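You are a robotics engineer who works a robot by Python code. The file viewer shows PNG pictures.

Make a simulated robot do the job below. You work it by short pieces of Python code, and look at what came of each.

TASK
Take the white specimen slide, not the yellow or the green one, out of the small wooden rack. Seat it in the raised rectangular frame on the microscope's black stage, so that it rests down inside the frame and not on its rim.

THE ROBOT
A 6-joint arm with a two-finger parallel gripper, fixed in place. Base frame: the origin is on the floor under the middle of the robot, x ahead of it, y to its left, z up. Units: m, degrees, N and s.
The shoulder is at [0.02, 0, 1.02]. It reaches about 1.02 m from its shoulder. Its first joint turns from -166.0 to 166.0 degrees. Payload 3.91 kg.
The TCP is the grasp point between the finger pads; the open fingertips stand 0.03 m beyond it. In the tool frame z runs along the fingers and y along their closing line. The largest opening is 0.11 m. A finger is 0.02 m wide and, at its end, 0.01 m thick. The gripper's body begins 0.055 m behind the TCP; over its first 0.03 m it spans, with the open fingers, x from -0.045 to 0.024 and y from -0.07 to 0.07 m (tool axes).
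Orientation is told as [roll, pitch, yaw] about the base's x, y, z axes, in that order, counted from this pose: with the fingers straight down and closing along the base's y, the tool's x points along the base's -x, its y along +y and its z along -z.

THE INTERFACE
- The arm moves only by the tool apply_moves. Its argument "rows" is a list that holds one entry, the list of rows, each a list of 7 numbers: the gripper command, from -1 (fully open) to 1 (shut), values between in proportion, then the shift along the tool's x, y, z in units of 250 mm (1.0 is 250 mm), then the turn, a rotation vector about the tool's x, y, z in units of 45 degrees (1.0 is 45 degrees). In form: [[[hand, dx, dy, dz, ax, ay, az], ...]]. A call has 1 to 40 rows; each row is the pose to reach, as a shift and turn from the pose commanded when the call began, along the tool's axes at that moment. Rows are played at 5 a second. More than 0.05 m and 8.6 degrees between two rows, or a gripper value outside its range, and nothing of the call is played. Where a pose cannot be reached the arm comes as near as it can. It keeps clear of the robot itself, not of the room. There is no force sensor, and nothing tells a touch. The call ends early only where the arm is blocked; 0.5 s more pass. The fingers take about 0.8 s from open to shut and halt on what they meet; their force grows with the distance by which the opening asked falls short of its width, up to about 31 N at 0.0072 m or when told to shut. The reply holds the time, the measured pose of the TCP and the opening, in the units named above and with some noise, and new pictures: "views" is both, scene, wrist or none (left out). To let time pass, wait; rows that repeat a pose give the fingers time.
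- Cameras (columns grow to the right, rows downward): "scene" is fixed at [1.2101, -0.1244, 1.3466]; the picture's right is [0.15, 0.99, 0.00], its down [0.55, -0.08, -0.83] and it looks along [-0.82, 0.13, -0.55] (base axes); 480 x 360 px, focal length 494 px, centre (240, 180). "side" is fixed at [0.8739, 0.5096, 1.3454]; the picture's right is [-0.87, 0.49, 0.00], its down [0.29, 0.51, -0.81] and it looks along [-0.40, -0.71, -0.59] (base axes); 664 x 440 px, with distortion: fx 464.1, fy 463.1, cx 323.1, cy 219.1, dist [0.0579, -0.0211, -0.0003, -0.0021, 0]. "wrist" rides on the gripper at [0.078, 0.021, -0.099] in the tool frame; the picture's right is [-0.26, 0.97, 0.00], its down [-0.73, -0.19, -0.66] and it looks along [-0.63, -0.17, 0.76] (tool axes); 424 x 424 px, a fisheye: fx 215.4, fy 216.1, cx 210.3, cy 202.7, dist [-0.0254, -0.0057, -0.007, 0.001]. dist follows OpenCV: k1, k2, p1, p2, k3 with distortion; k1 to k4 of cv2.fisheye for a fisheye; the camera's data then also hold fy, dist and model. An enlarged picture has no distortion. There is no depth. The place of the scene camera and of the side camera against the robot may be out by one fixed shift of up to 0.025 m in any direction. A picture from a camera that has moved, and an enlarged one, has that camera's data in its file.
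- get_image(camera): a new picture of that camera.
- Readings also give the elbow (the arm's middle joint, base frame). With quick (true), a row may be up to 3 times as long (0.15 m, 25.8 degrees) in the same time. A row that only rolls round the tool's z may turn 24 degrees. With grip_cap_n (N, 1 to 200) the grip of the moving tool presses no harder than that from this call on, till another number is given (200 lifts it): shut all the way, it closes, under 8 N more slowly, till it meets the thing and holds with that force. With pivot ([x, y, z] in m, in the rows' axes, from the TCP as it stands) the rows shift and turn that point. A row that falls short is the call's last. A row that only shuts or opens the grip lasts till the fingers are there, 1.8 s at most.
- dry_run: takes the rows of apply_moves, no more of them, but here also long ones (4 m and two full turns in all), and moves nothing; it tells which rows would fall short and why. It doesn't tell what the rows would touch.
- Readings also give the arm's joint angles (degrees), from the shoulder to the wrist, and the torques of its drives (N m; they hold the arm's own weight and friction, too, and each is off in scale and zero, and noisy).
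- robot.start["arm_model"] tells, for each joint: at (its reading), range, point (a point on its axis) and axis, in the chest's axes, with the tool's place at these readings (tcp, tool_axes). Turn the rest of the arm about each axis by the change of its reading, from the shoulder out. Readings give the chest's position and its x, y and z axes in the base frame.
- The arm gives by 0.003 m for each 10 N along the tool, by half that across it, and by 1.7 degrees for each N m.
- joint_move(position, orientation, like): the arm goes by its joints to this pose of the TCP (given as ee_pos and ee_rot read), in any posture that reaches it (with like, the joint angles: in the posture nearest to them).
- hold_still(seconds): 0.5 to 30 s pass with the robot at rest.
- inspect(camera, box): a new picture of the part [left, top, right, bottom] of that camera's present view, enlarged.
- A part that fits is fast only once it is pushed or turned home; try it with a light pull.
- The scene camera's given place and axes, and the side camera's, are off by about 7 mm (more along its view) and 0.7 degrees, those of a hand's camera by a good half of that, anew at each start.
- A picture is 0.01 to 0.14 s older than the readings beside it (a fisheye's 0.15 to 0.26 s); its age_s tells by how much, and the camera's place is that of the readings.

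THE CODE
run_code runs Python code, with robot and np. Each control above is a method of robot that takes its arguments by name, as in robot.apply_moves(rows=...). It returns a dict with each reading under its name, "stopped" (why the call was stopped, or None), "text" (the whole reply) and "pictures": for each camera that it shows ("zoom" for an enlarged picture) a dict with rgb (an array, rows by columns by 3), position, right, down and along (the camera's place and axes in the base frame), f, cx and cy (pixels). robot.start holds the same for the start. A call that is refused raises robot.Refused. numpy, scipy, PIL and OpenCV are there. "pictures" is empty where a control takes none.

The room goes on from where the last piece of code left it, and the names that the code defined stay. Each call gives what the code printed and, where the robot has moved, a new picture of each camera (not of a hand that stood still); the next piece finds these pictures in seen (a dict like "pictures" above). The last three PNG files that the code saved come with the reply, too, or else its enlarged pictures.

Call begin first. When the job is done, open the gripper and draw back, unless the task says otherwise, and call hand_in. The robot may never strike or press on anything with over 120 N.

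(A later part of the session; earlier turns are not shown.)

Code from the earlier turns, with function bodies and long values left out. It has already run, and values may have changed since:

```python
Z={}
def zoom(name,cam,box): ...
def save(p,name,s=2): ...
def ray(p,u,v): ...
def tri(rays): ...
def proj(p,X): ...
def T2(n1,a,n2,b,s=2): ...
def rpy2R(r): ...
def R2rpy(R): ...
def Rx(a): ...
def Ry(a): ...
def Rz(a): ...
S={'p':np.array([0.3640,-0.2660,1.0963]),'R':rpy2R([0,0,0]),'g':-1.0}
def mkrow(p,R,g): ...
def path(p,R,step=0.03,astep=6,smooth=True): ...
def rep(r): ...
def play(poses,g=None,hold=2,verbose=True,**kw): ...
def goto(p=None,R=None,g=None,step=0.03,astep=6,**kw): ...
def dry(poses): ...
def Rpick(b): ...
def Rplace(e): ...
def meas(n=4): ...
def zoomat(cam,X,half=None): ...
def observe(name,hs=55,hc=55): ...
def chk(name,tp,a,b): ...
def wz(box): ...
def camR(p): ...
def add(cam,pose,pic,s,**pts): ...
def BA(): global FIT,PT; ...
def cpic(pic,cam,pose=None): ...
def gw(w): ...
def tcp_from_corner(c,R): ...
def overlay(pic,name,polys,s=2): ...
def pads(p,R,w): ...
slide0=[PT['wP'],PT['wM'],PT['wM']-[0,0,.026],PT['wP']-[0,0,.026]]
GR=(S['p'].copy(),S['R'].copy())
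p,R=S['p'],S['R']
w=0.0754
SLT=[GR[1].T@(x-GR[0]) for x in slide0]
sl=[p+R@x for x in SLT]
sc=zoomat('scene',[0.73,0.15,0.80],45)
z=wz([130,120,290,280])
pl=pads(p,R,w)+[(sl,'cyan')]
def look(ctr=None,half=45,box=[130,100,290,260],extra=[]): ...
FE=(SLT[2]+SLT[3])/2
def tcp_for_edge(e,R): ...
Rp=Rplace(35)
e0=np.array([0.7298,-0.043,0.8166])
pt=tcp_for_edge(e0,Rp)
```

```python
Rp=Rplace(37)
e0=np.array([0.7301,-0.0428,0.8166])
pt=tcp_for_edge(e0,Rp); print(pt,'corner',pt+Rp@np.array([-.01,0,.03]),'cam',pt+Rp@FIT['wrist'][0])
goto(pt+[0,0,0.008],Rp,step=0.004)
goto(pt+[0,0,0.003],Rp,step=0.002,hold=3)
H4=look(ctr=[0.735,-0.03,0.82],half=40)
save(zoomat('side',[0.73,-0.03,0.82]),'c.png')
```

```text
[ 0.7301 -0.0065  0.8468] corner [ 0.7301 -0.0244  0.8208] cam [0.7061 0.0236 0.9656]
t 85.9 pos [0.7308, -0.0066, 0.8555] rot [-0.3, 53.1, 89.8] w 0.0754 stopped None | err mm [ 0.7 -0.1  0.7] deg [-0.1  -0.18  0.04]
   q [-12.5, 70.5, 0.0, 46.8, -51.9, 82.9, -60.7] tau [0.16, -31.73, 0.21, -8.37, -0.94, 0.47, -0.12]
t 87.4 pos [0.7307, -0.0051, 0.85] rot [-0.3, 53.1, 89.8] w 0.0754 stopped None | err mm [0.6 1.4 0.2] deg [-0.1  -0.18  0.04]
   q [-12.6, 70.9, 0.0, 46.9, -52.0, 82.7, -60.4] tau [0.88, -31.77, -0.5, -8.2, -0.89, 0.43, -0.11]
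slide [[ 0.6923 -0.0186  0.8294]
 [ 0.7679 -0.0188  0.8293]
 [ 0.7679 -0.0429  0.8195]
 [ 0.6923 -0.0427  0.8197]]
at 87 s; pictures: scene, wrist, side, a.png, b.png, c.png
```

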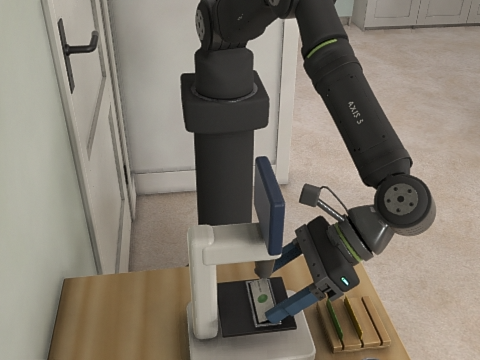

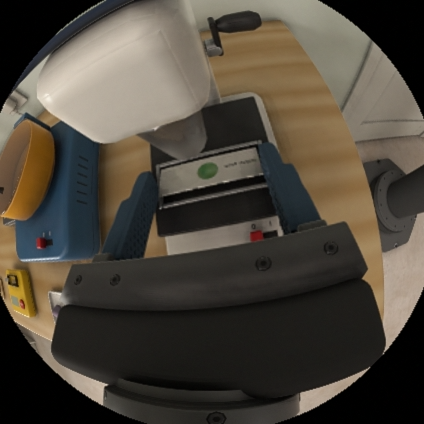

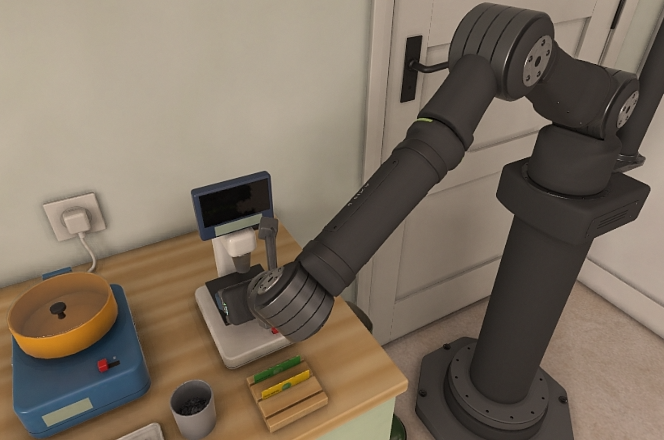

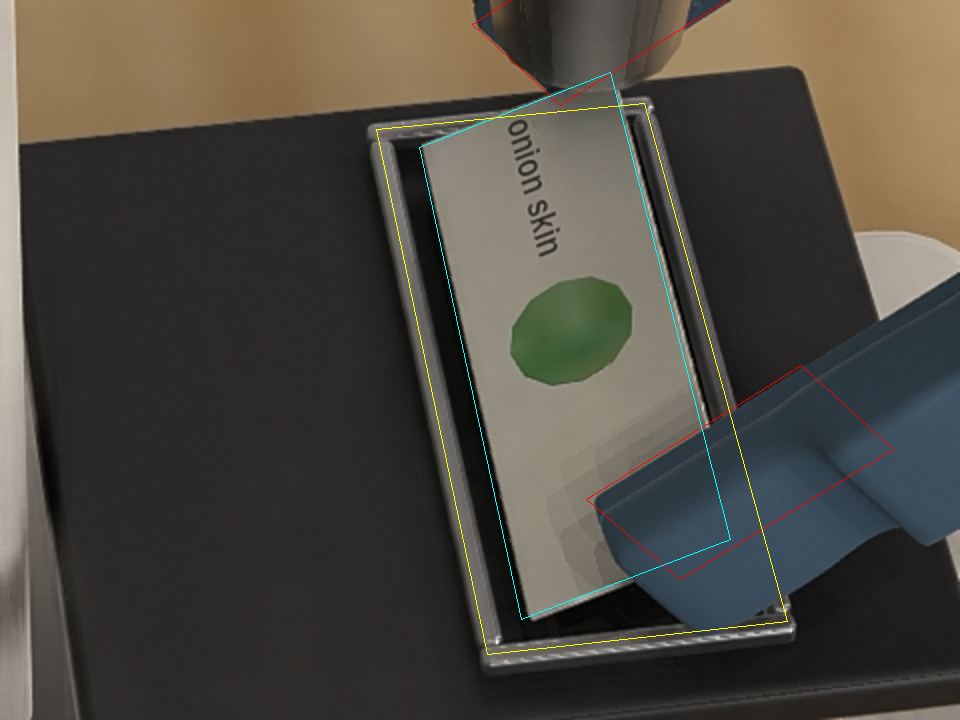

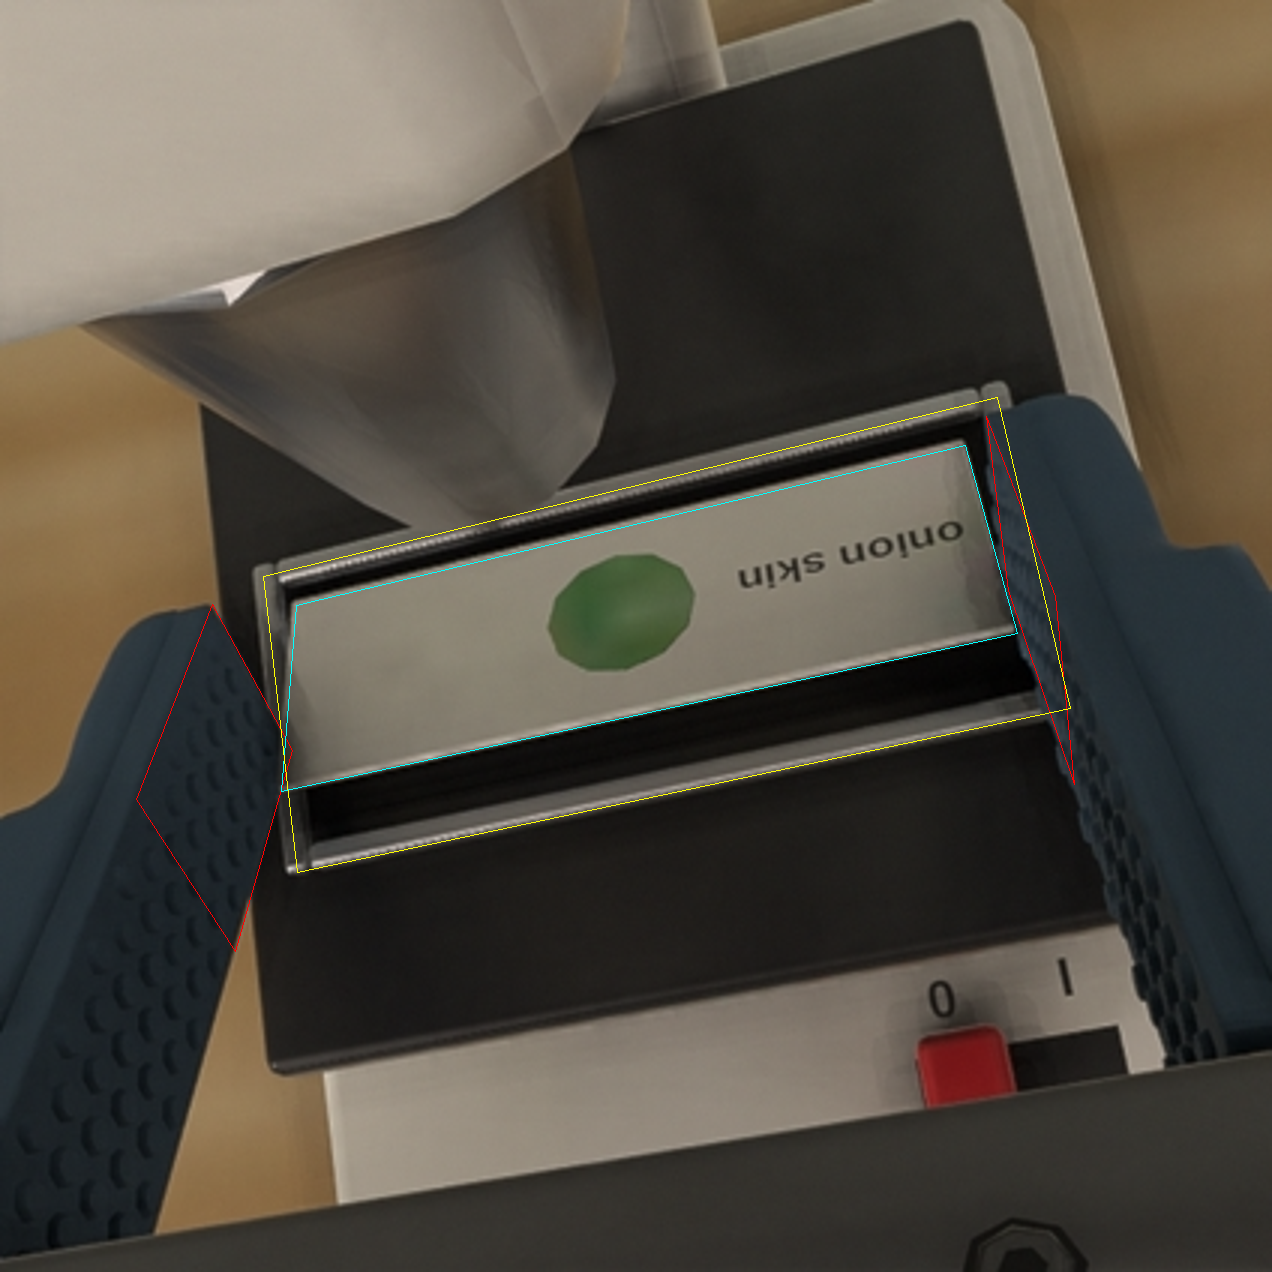

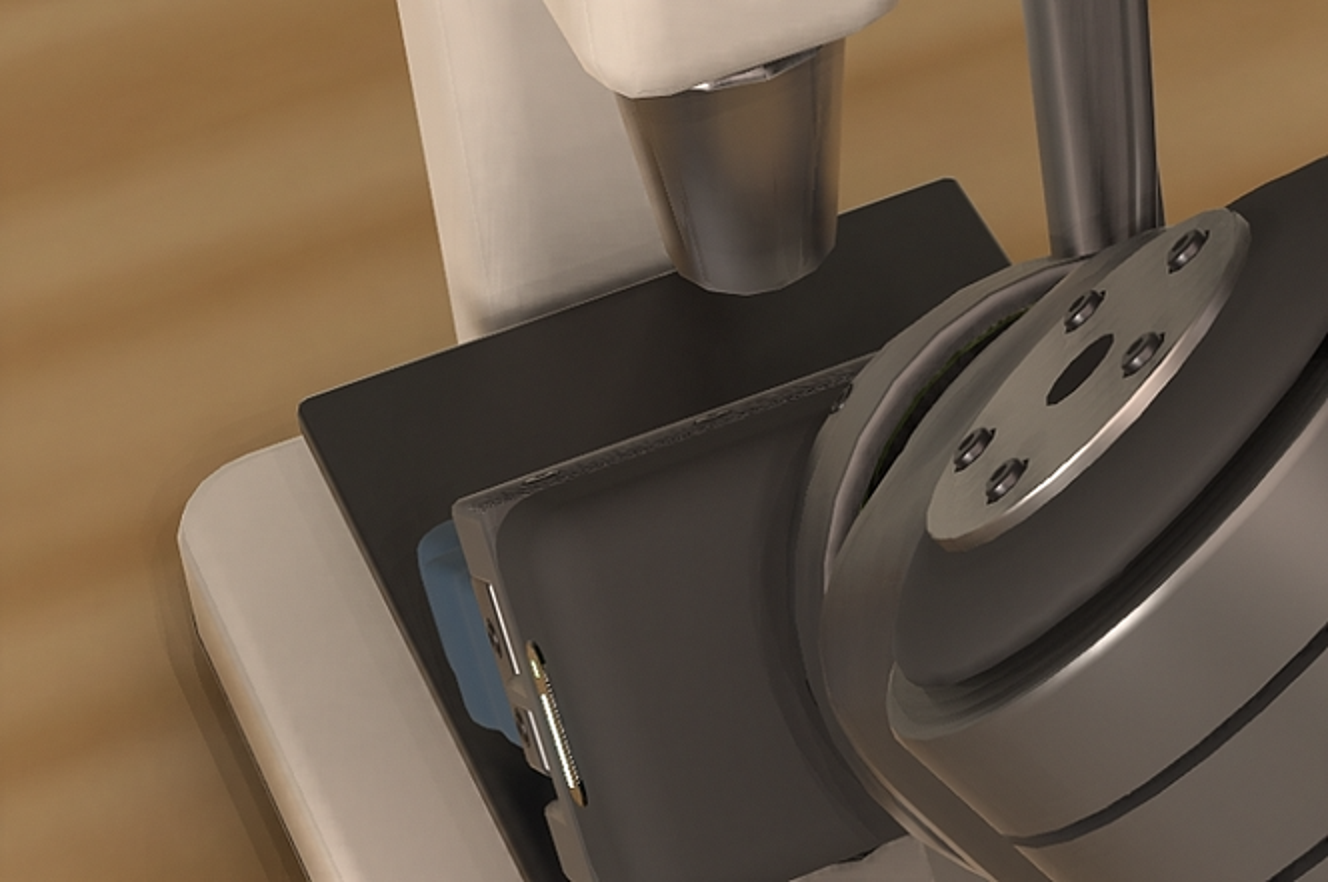

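```python
goto(pt+[0,-0.0010,0.0002],Rp,step=0.001,hold=3)
H5=look(ctr=[0.735,-0.03,0.82],half=40)
save(H5['sc'],'c.png')
```

```text
t 89.1 pos [0.7303, -0.0071, 0.8471] rot [-0.2, 53.1, 89.8] w 0.0754 stopped None | err mm [0.2 0.4 0.1] deg [-0.1  -0.12 -0.04]
   q [-12.5, 71.1, 0.0, 46.9, -52.1, 82.5, -60.2] tau [0.76, -30.74, 0.13, -8.27, -0.81, 0.36, -0.06]
slide [[ 0.6923 -0.0196  0.8266]
 [ 0.7679 -0.0198  0.8265]
 [ 0.7679 -0.0439  0.8167]
 [ 0.6923 -0.0437  0.8169]]
at 89 s; pictures: scene, wrist, side, a.png, b.png, c.png
```

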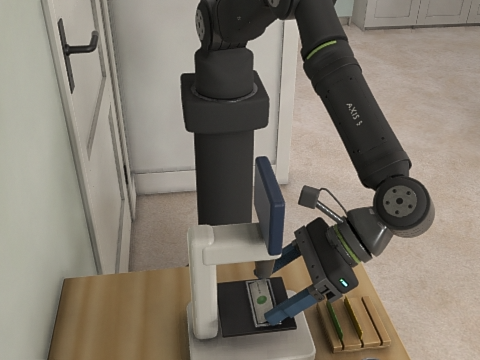

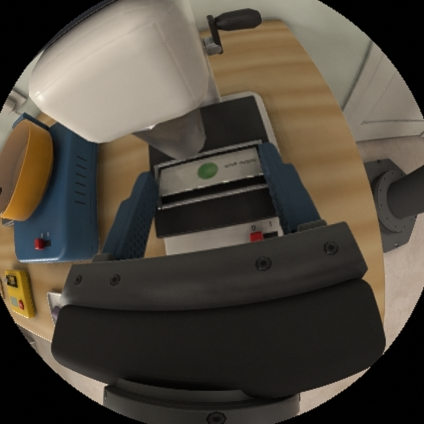

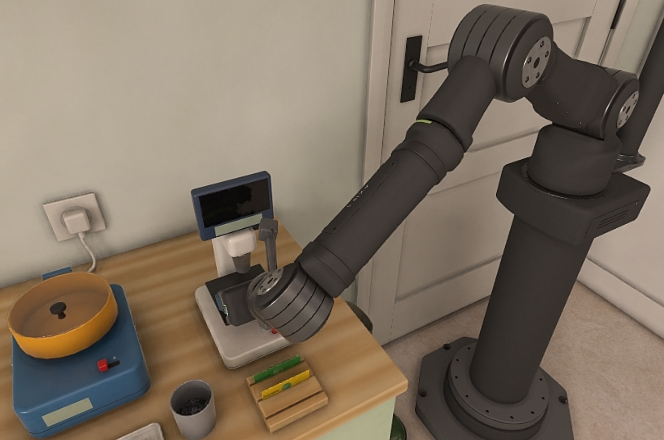

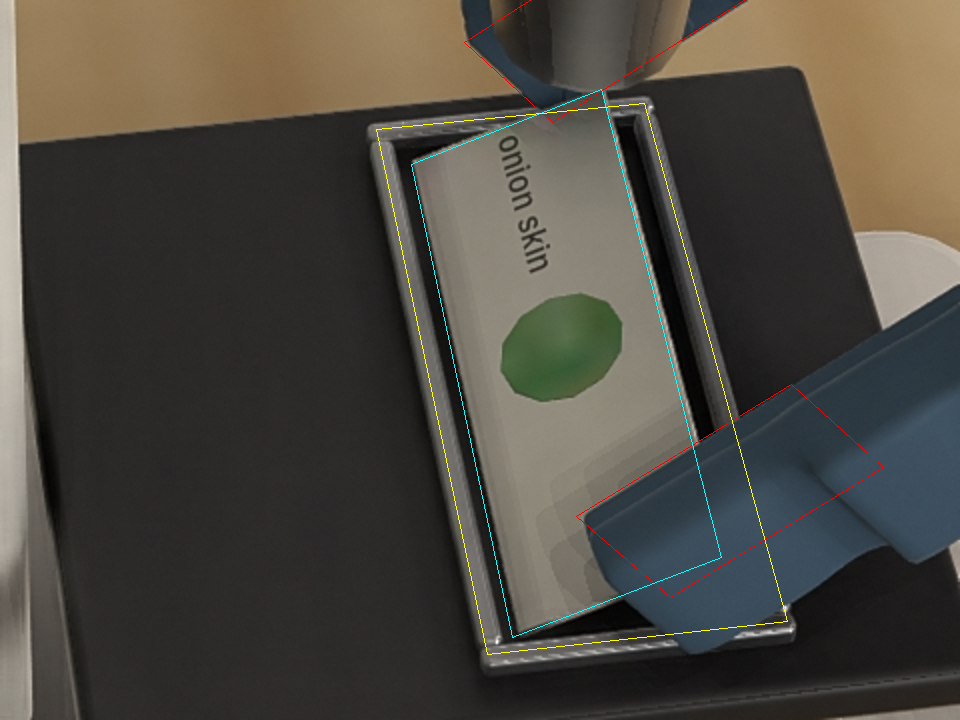

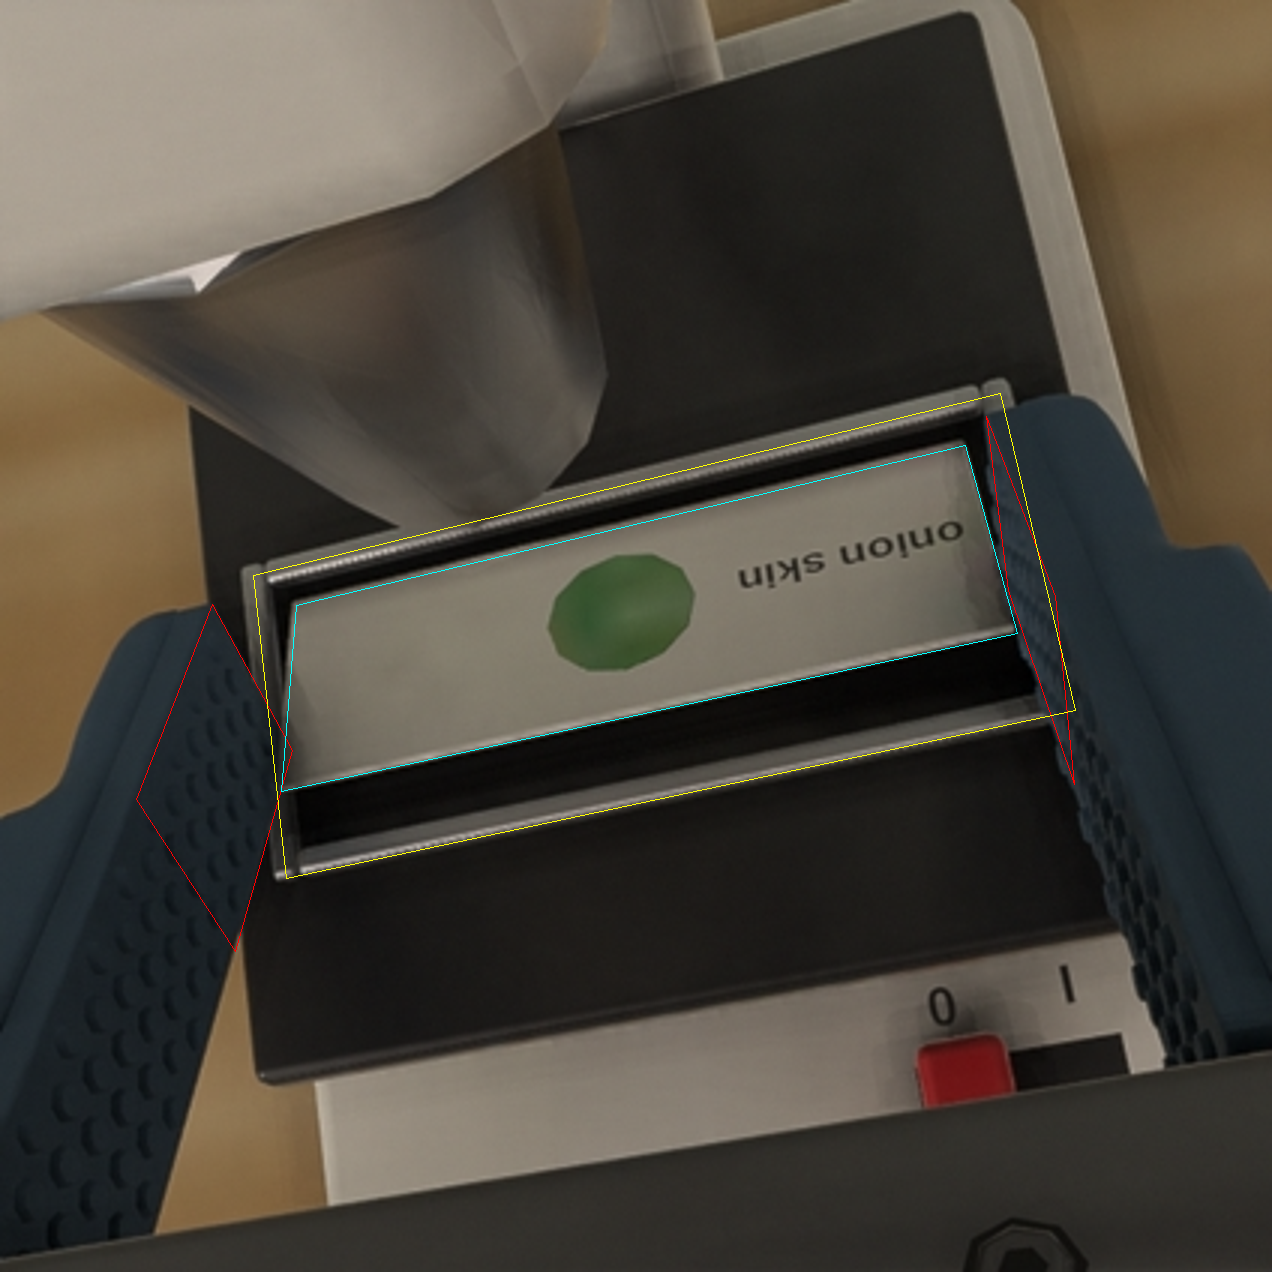

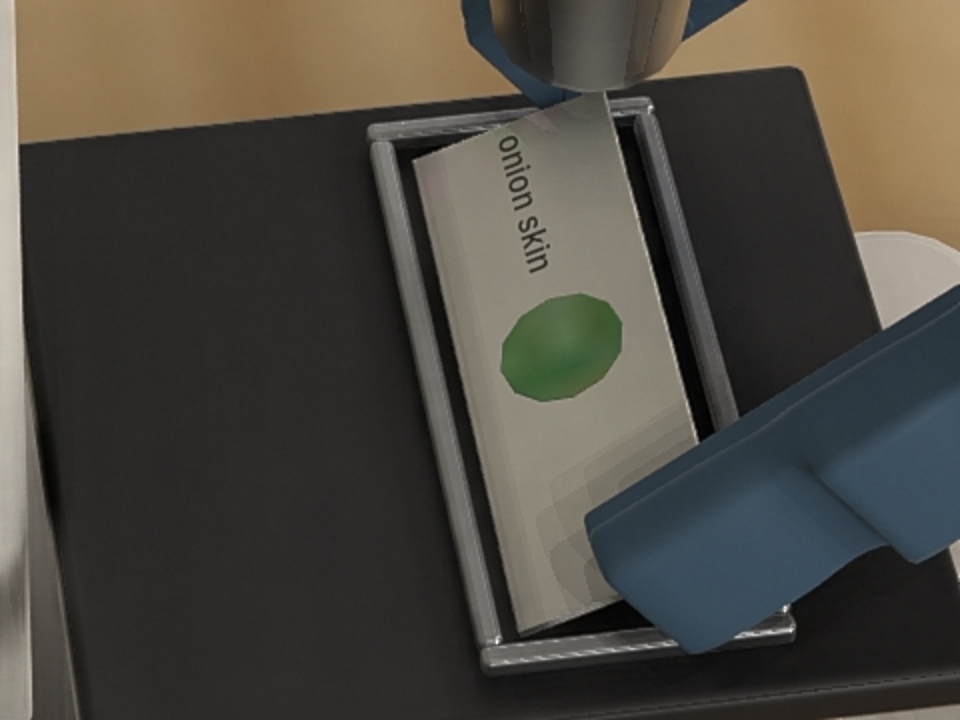

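```python
goto(g=gw(0.083),hold=6)
robot.hold_still(seconds=0.8)
save(zoomat('scene',[0.735,-0.03,0.82],40),'a.png'); save(wz([130,100,290,260]),'b.png',3)
```

```text
t 91.1 pos [0.7303, -0.0071, 0.8472] rot [-0.2, 53.1, 89.8] w 0.0836 stopped None | err mm [0.2 0.4 0.2] deg [-0.1  -0.12 -0.04]
   q [-12.5, 71.1, 0.0, 46.9, -52.1, 82.5, -60.2] tau [1.11, -31.62, 0.1, -8.4, -0.96, 0.42, -0.12]
at 92 s; pictures: scene, wrist, side, a.png, b.png
```

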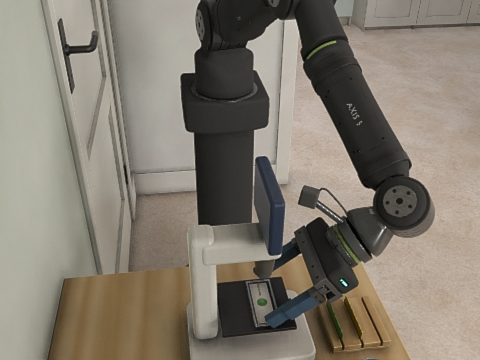

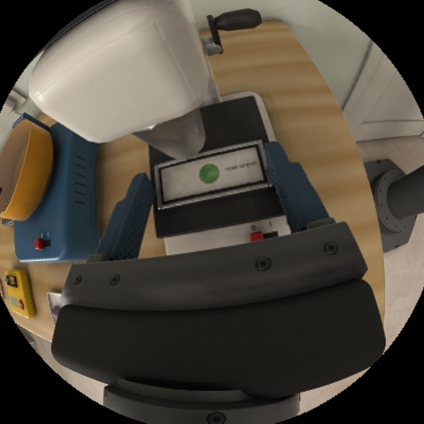

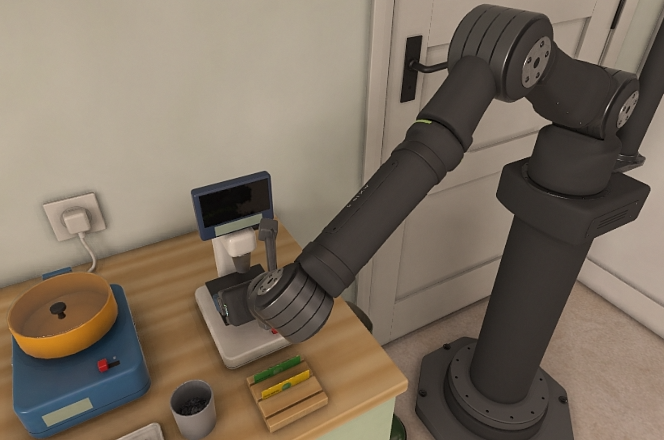

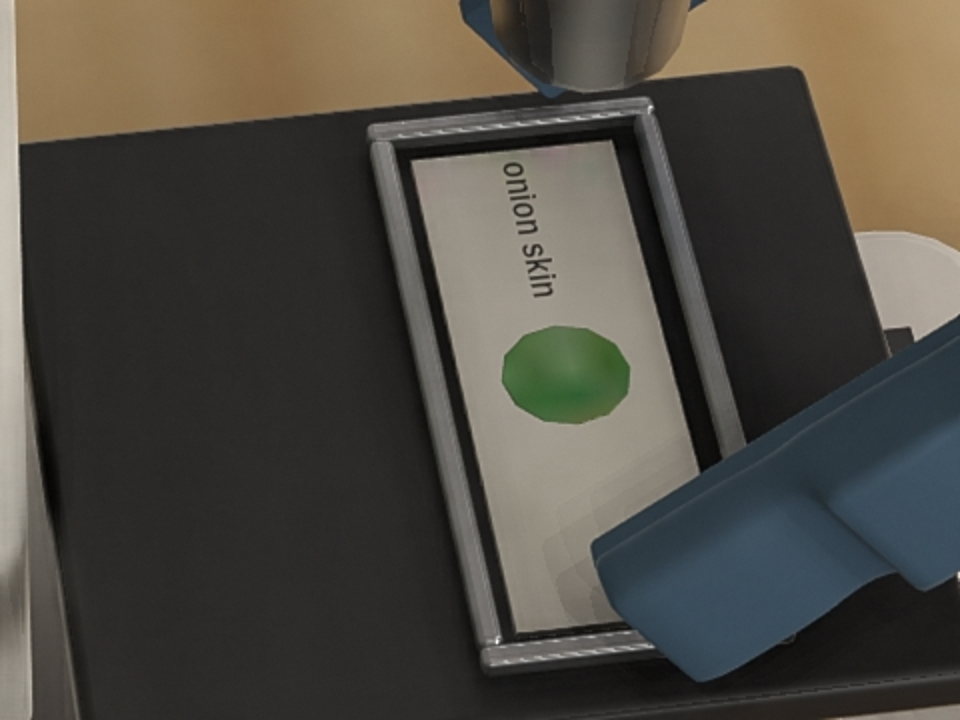

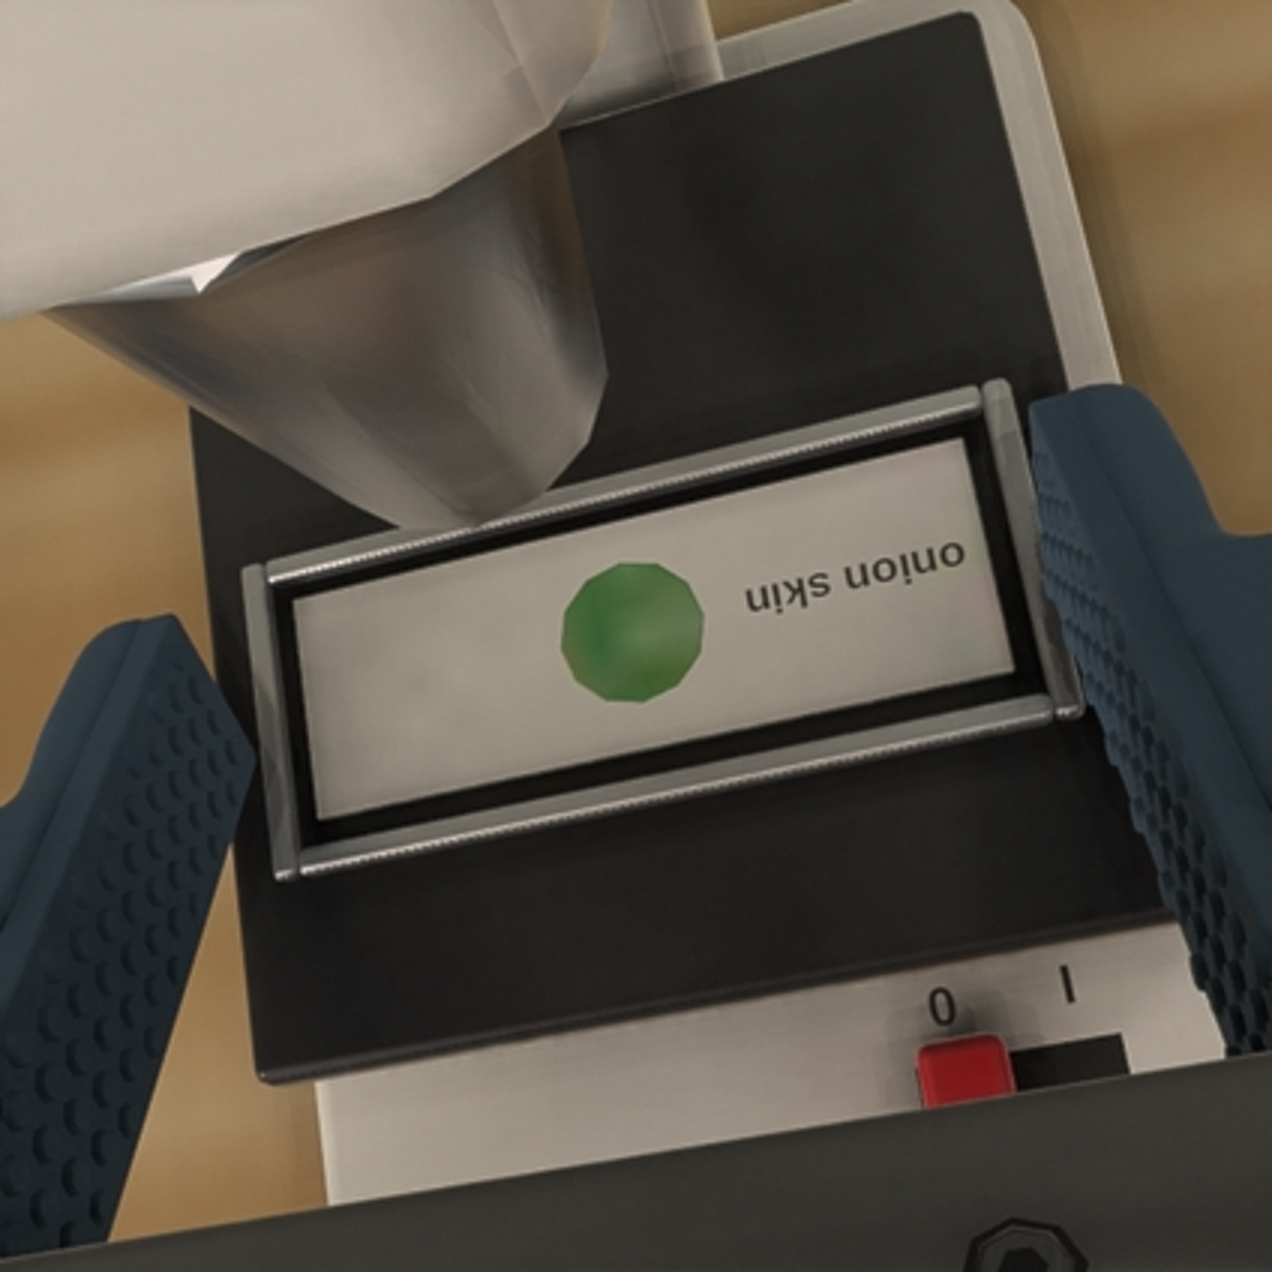

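```python
goto(S['p']+[0,0.006,0.010],step=0.004,hold=0)
goto(S['p']+[0,0.10,0.05],g=-1.0,step=0.015)
goto([0.62,0.22,1.0],Rplace(90),step=0.025)
goto([0.50,0.25,1.08],rpy2R([0,0,45]),step=0.025)
robot.hold_still(seconds=2)
zoom('end_side','side',[190,255,300,328]);zoom('end_scene','scene',[215,265,305,332])
save(Z['end_side'],'a.png');save(Z['end_scene'],'b.png');save(zoom('end_all','side',[180,250,380,440]),'c.png')
```

```text
t 93.1 pos [0.7298, -0.0009, 0.8579] rot [-0.2, 53.1, 89.8] w 0.0836 stopped None | err mm [-0.3  0.6  0.9] deg [-0.1  -0.12 -0.04]
   q [-13.0, 70.4, 0.0, 46.7, -51.8, 83.4, -60.7] tau [0.72, -31.77, 0.33, -8.4, -0.89, 0.45, -0.13]
t 96.0 pos [0.7293, 0.099, 0.9075] rot [-0.2, 53.1, 89.8] w 0.1101 stopped None | err mm [-0.8  0.5  0.5] deg [-0.1  -0.12 -0.04]
   q [-20.3, 70.9, 0.0, 37.6, -48.9, 94.1, -62.9] tau [1.11, -32.21, 0.01, -8.75, -0.9, 0.32, -0.09]
t 99.3 pos [0.6199, 0.2201, 1.0002] rot [-0.2, 0.1, 90.0] w 0.1101 stopped None | err mm [-0.1  0.1  0.2] deg [-0.1 -0.2  0. ]
   q [-20.2, 42.9, 0.0, 63.7, -0.2, 73.3, -69.8] tau [0.84, -25.17, -0.04, -9.25, -0.1, 0.06, -0.1]
t 102.4 pos [0.4998, 0.2504, 1.0788] rot [-0.1, 0.0, 45.1] w 0.1101 stopped None | err mm [-0.2  0.4 -1.2] deg [-0.07 -0.07  0.1 ]
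   q [-27.6, 26.4, 0.0, 77.5, -0.1, 76.1, -17.5] tau [1.3, -18.89, 0.01, -9.51, -0.06, 0.06, -0.15]
at 104 s; pictures: scene, wrist, side, a.png, b.png, c.png
```

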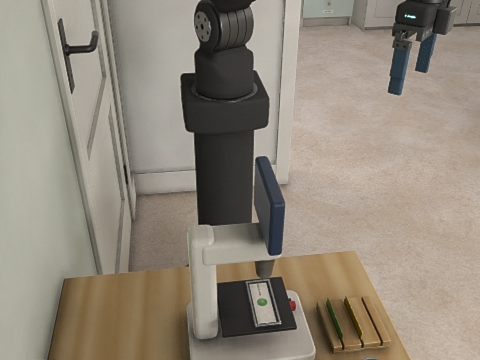

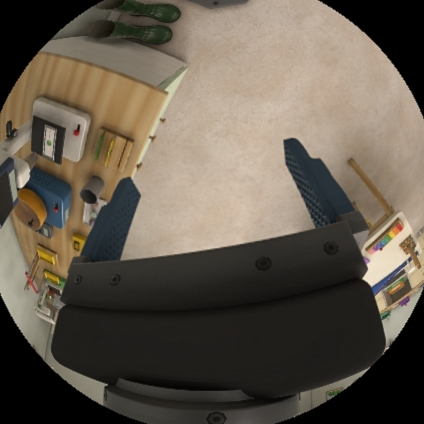

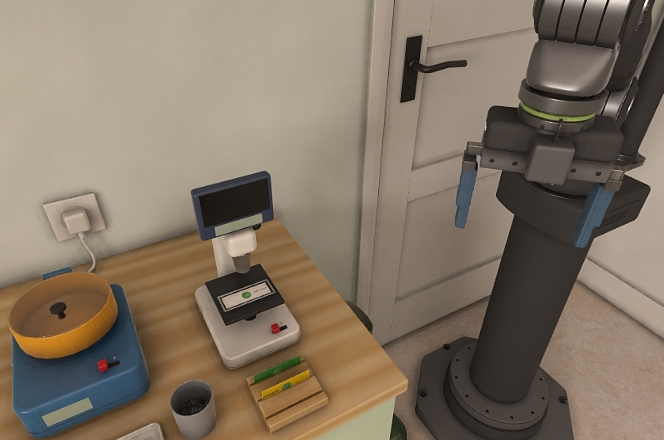

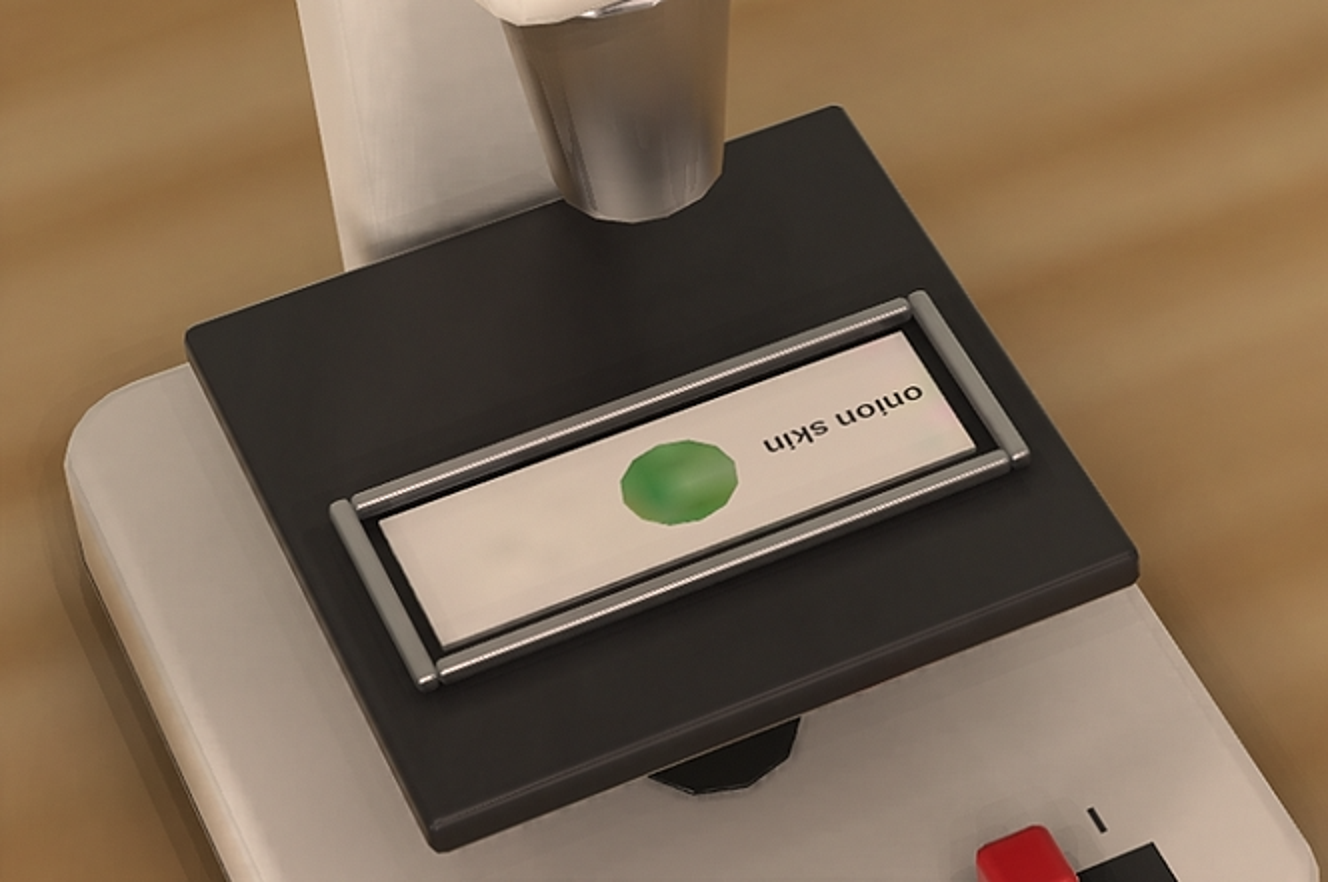

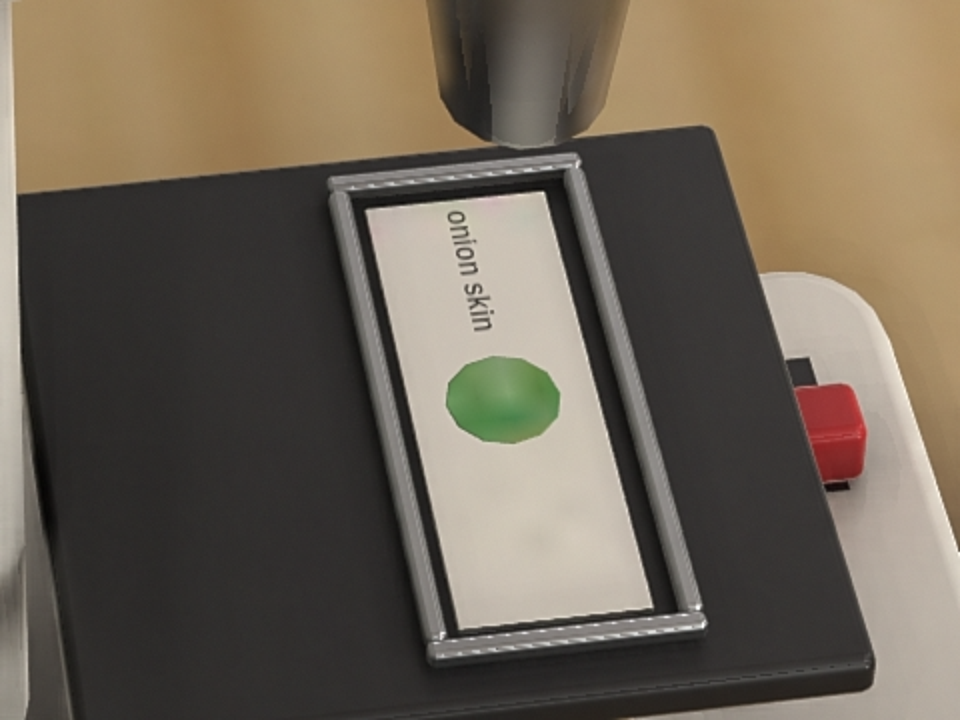

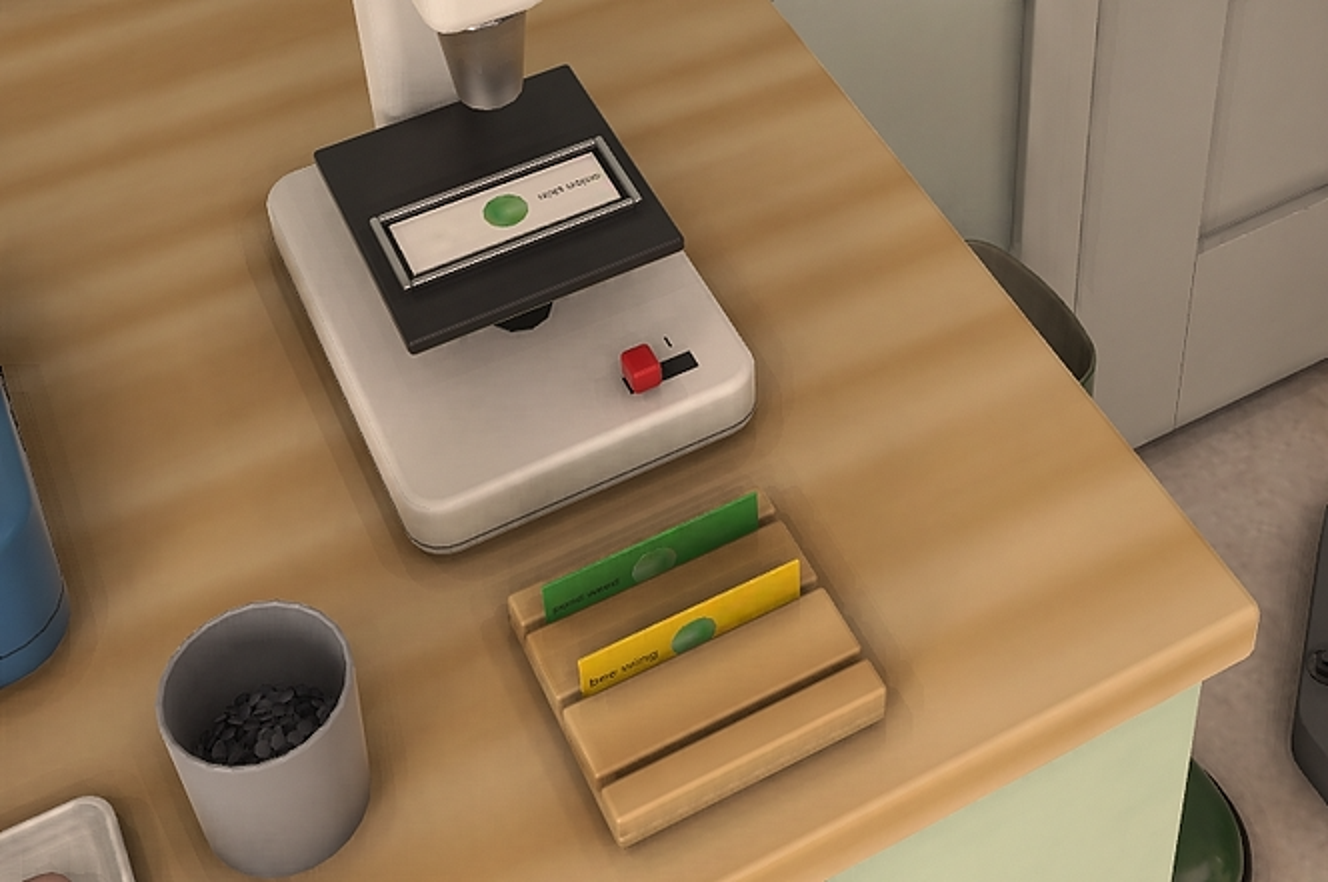

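```python
a=cpic(Z['end_side'],'side');b=cpic(Z['end_scene'],'scene')
for u,v in [((379,520),(460,629)),((443,647),(653,607)),((976,446),(545,192)),((902,331),(365,209))]:
    X,e=tri([ray(a,(u[0]+.5)/2,(u[1]+.5)/2),ray(b,(v[0]+.5)/2,(v[1]+.5)/2)]); print(X,np.round(np.array(e)*1000,2))
print('rim z',np.mean([PT[k][2] for k in ('fPM','fPP','fMP','fMM')]),'stage z',(PT['sPP'][2]+PT['sMP'][2])/2)
```

```text
[ 0.7679 -0.0435  0.8177] [0.22 0.22]
[ 0.7679 -0.0178  0.8175] [0.01 0.01]
[ 0.6923 -0.0178  0.8176] [0.18 0.18]
[ 0.6921 -0.0437  0.8175] [0.08 0.08]
rim z 0.8189836667600141 stage z 0.8159447327826184
at 104 s; pictures: none, as the robot has not moved
```

Request:
hand_in()

```text
Handed in.
```

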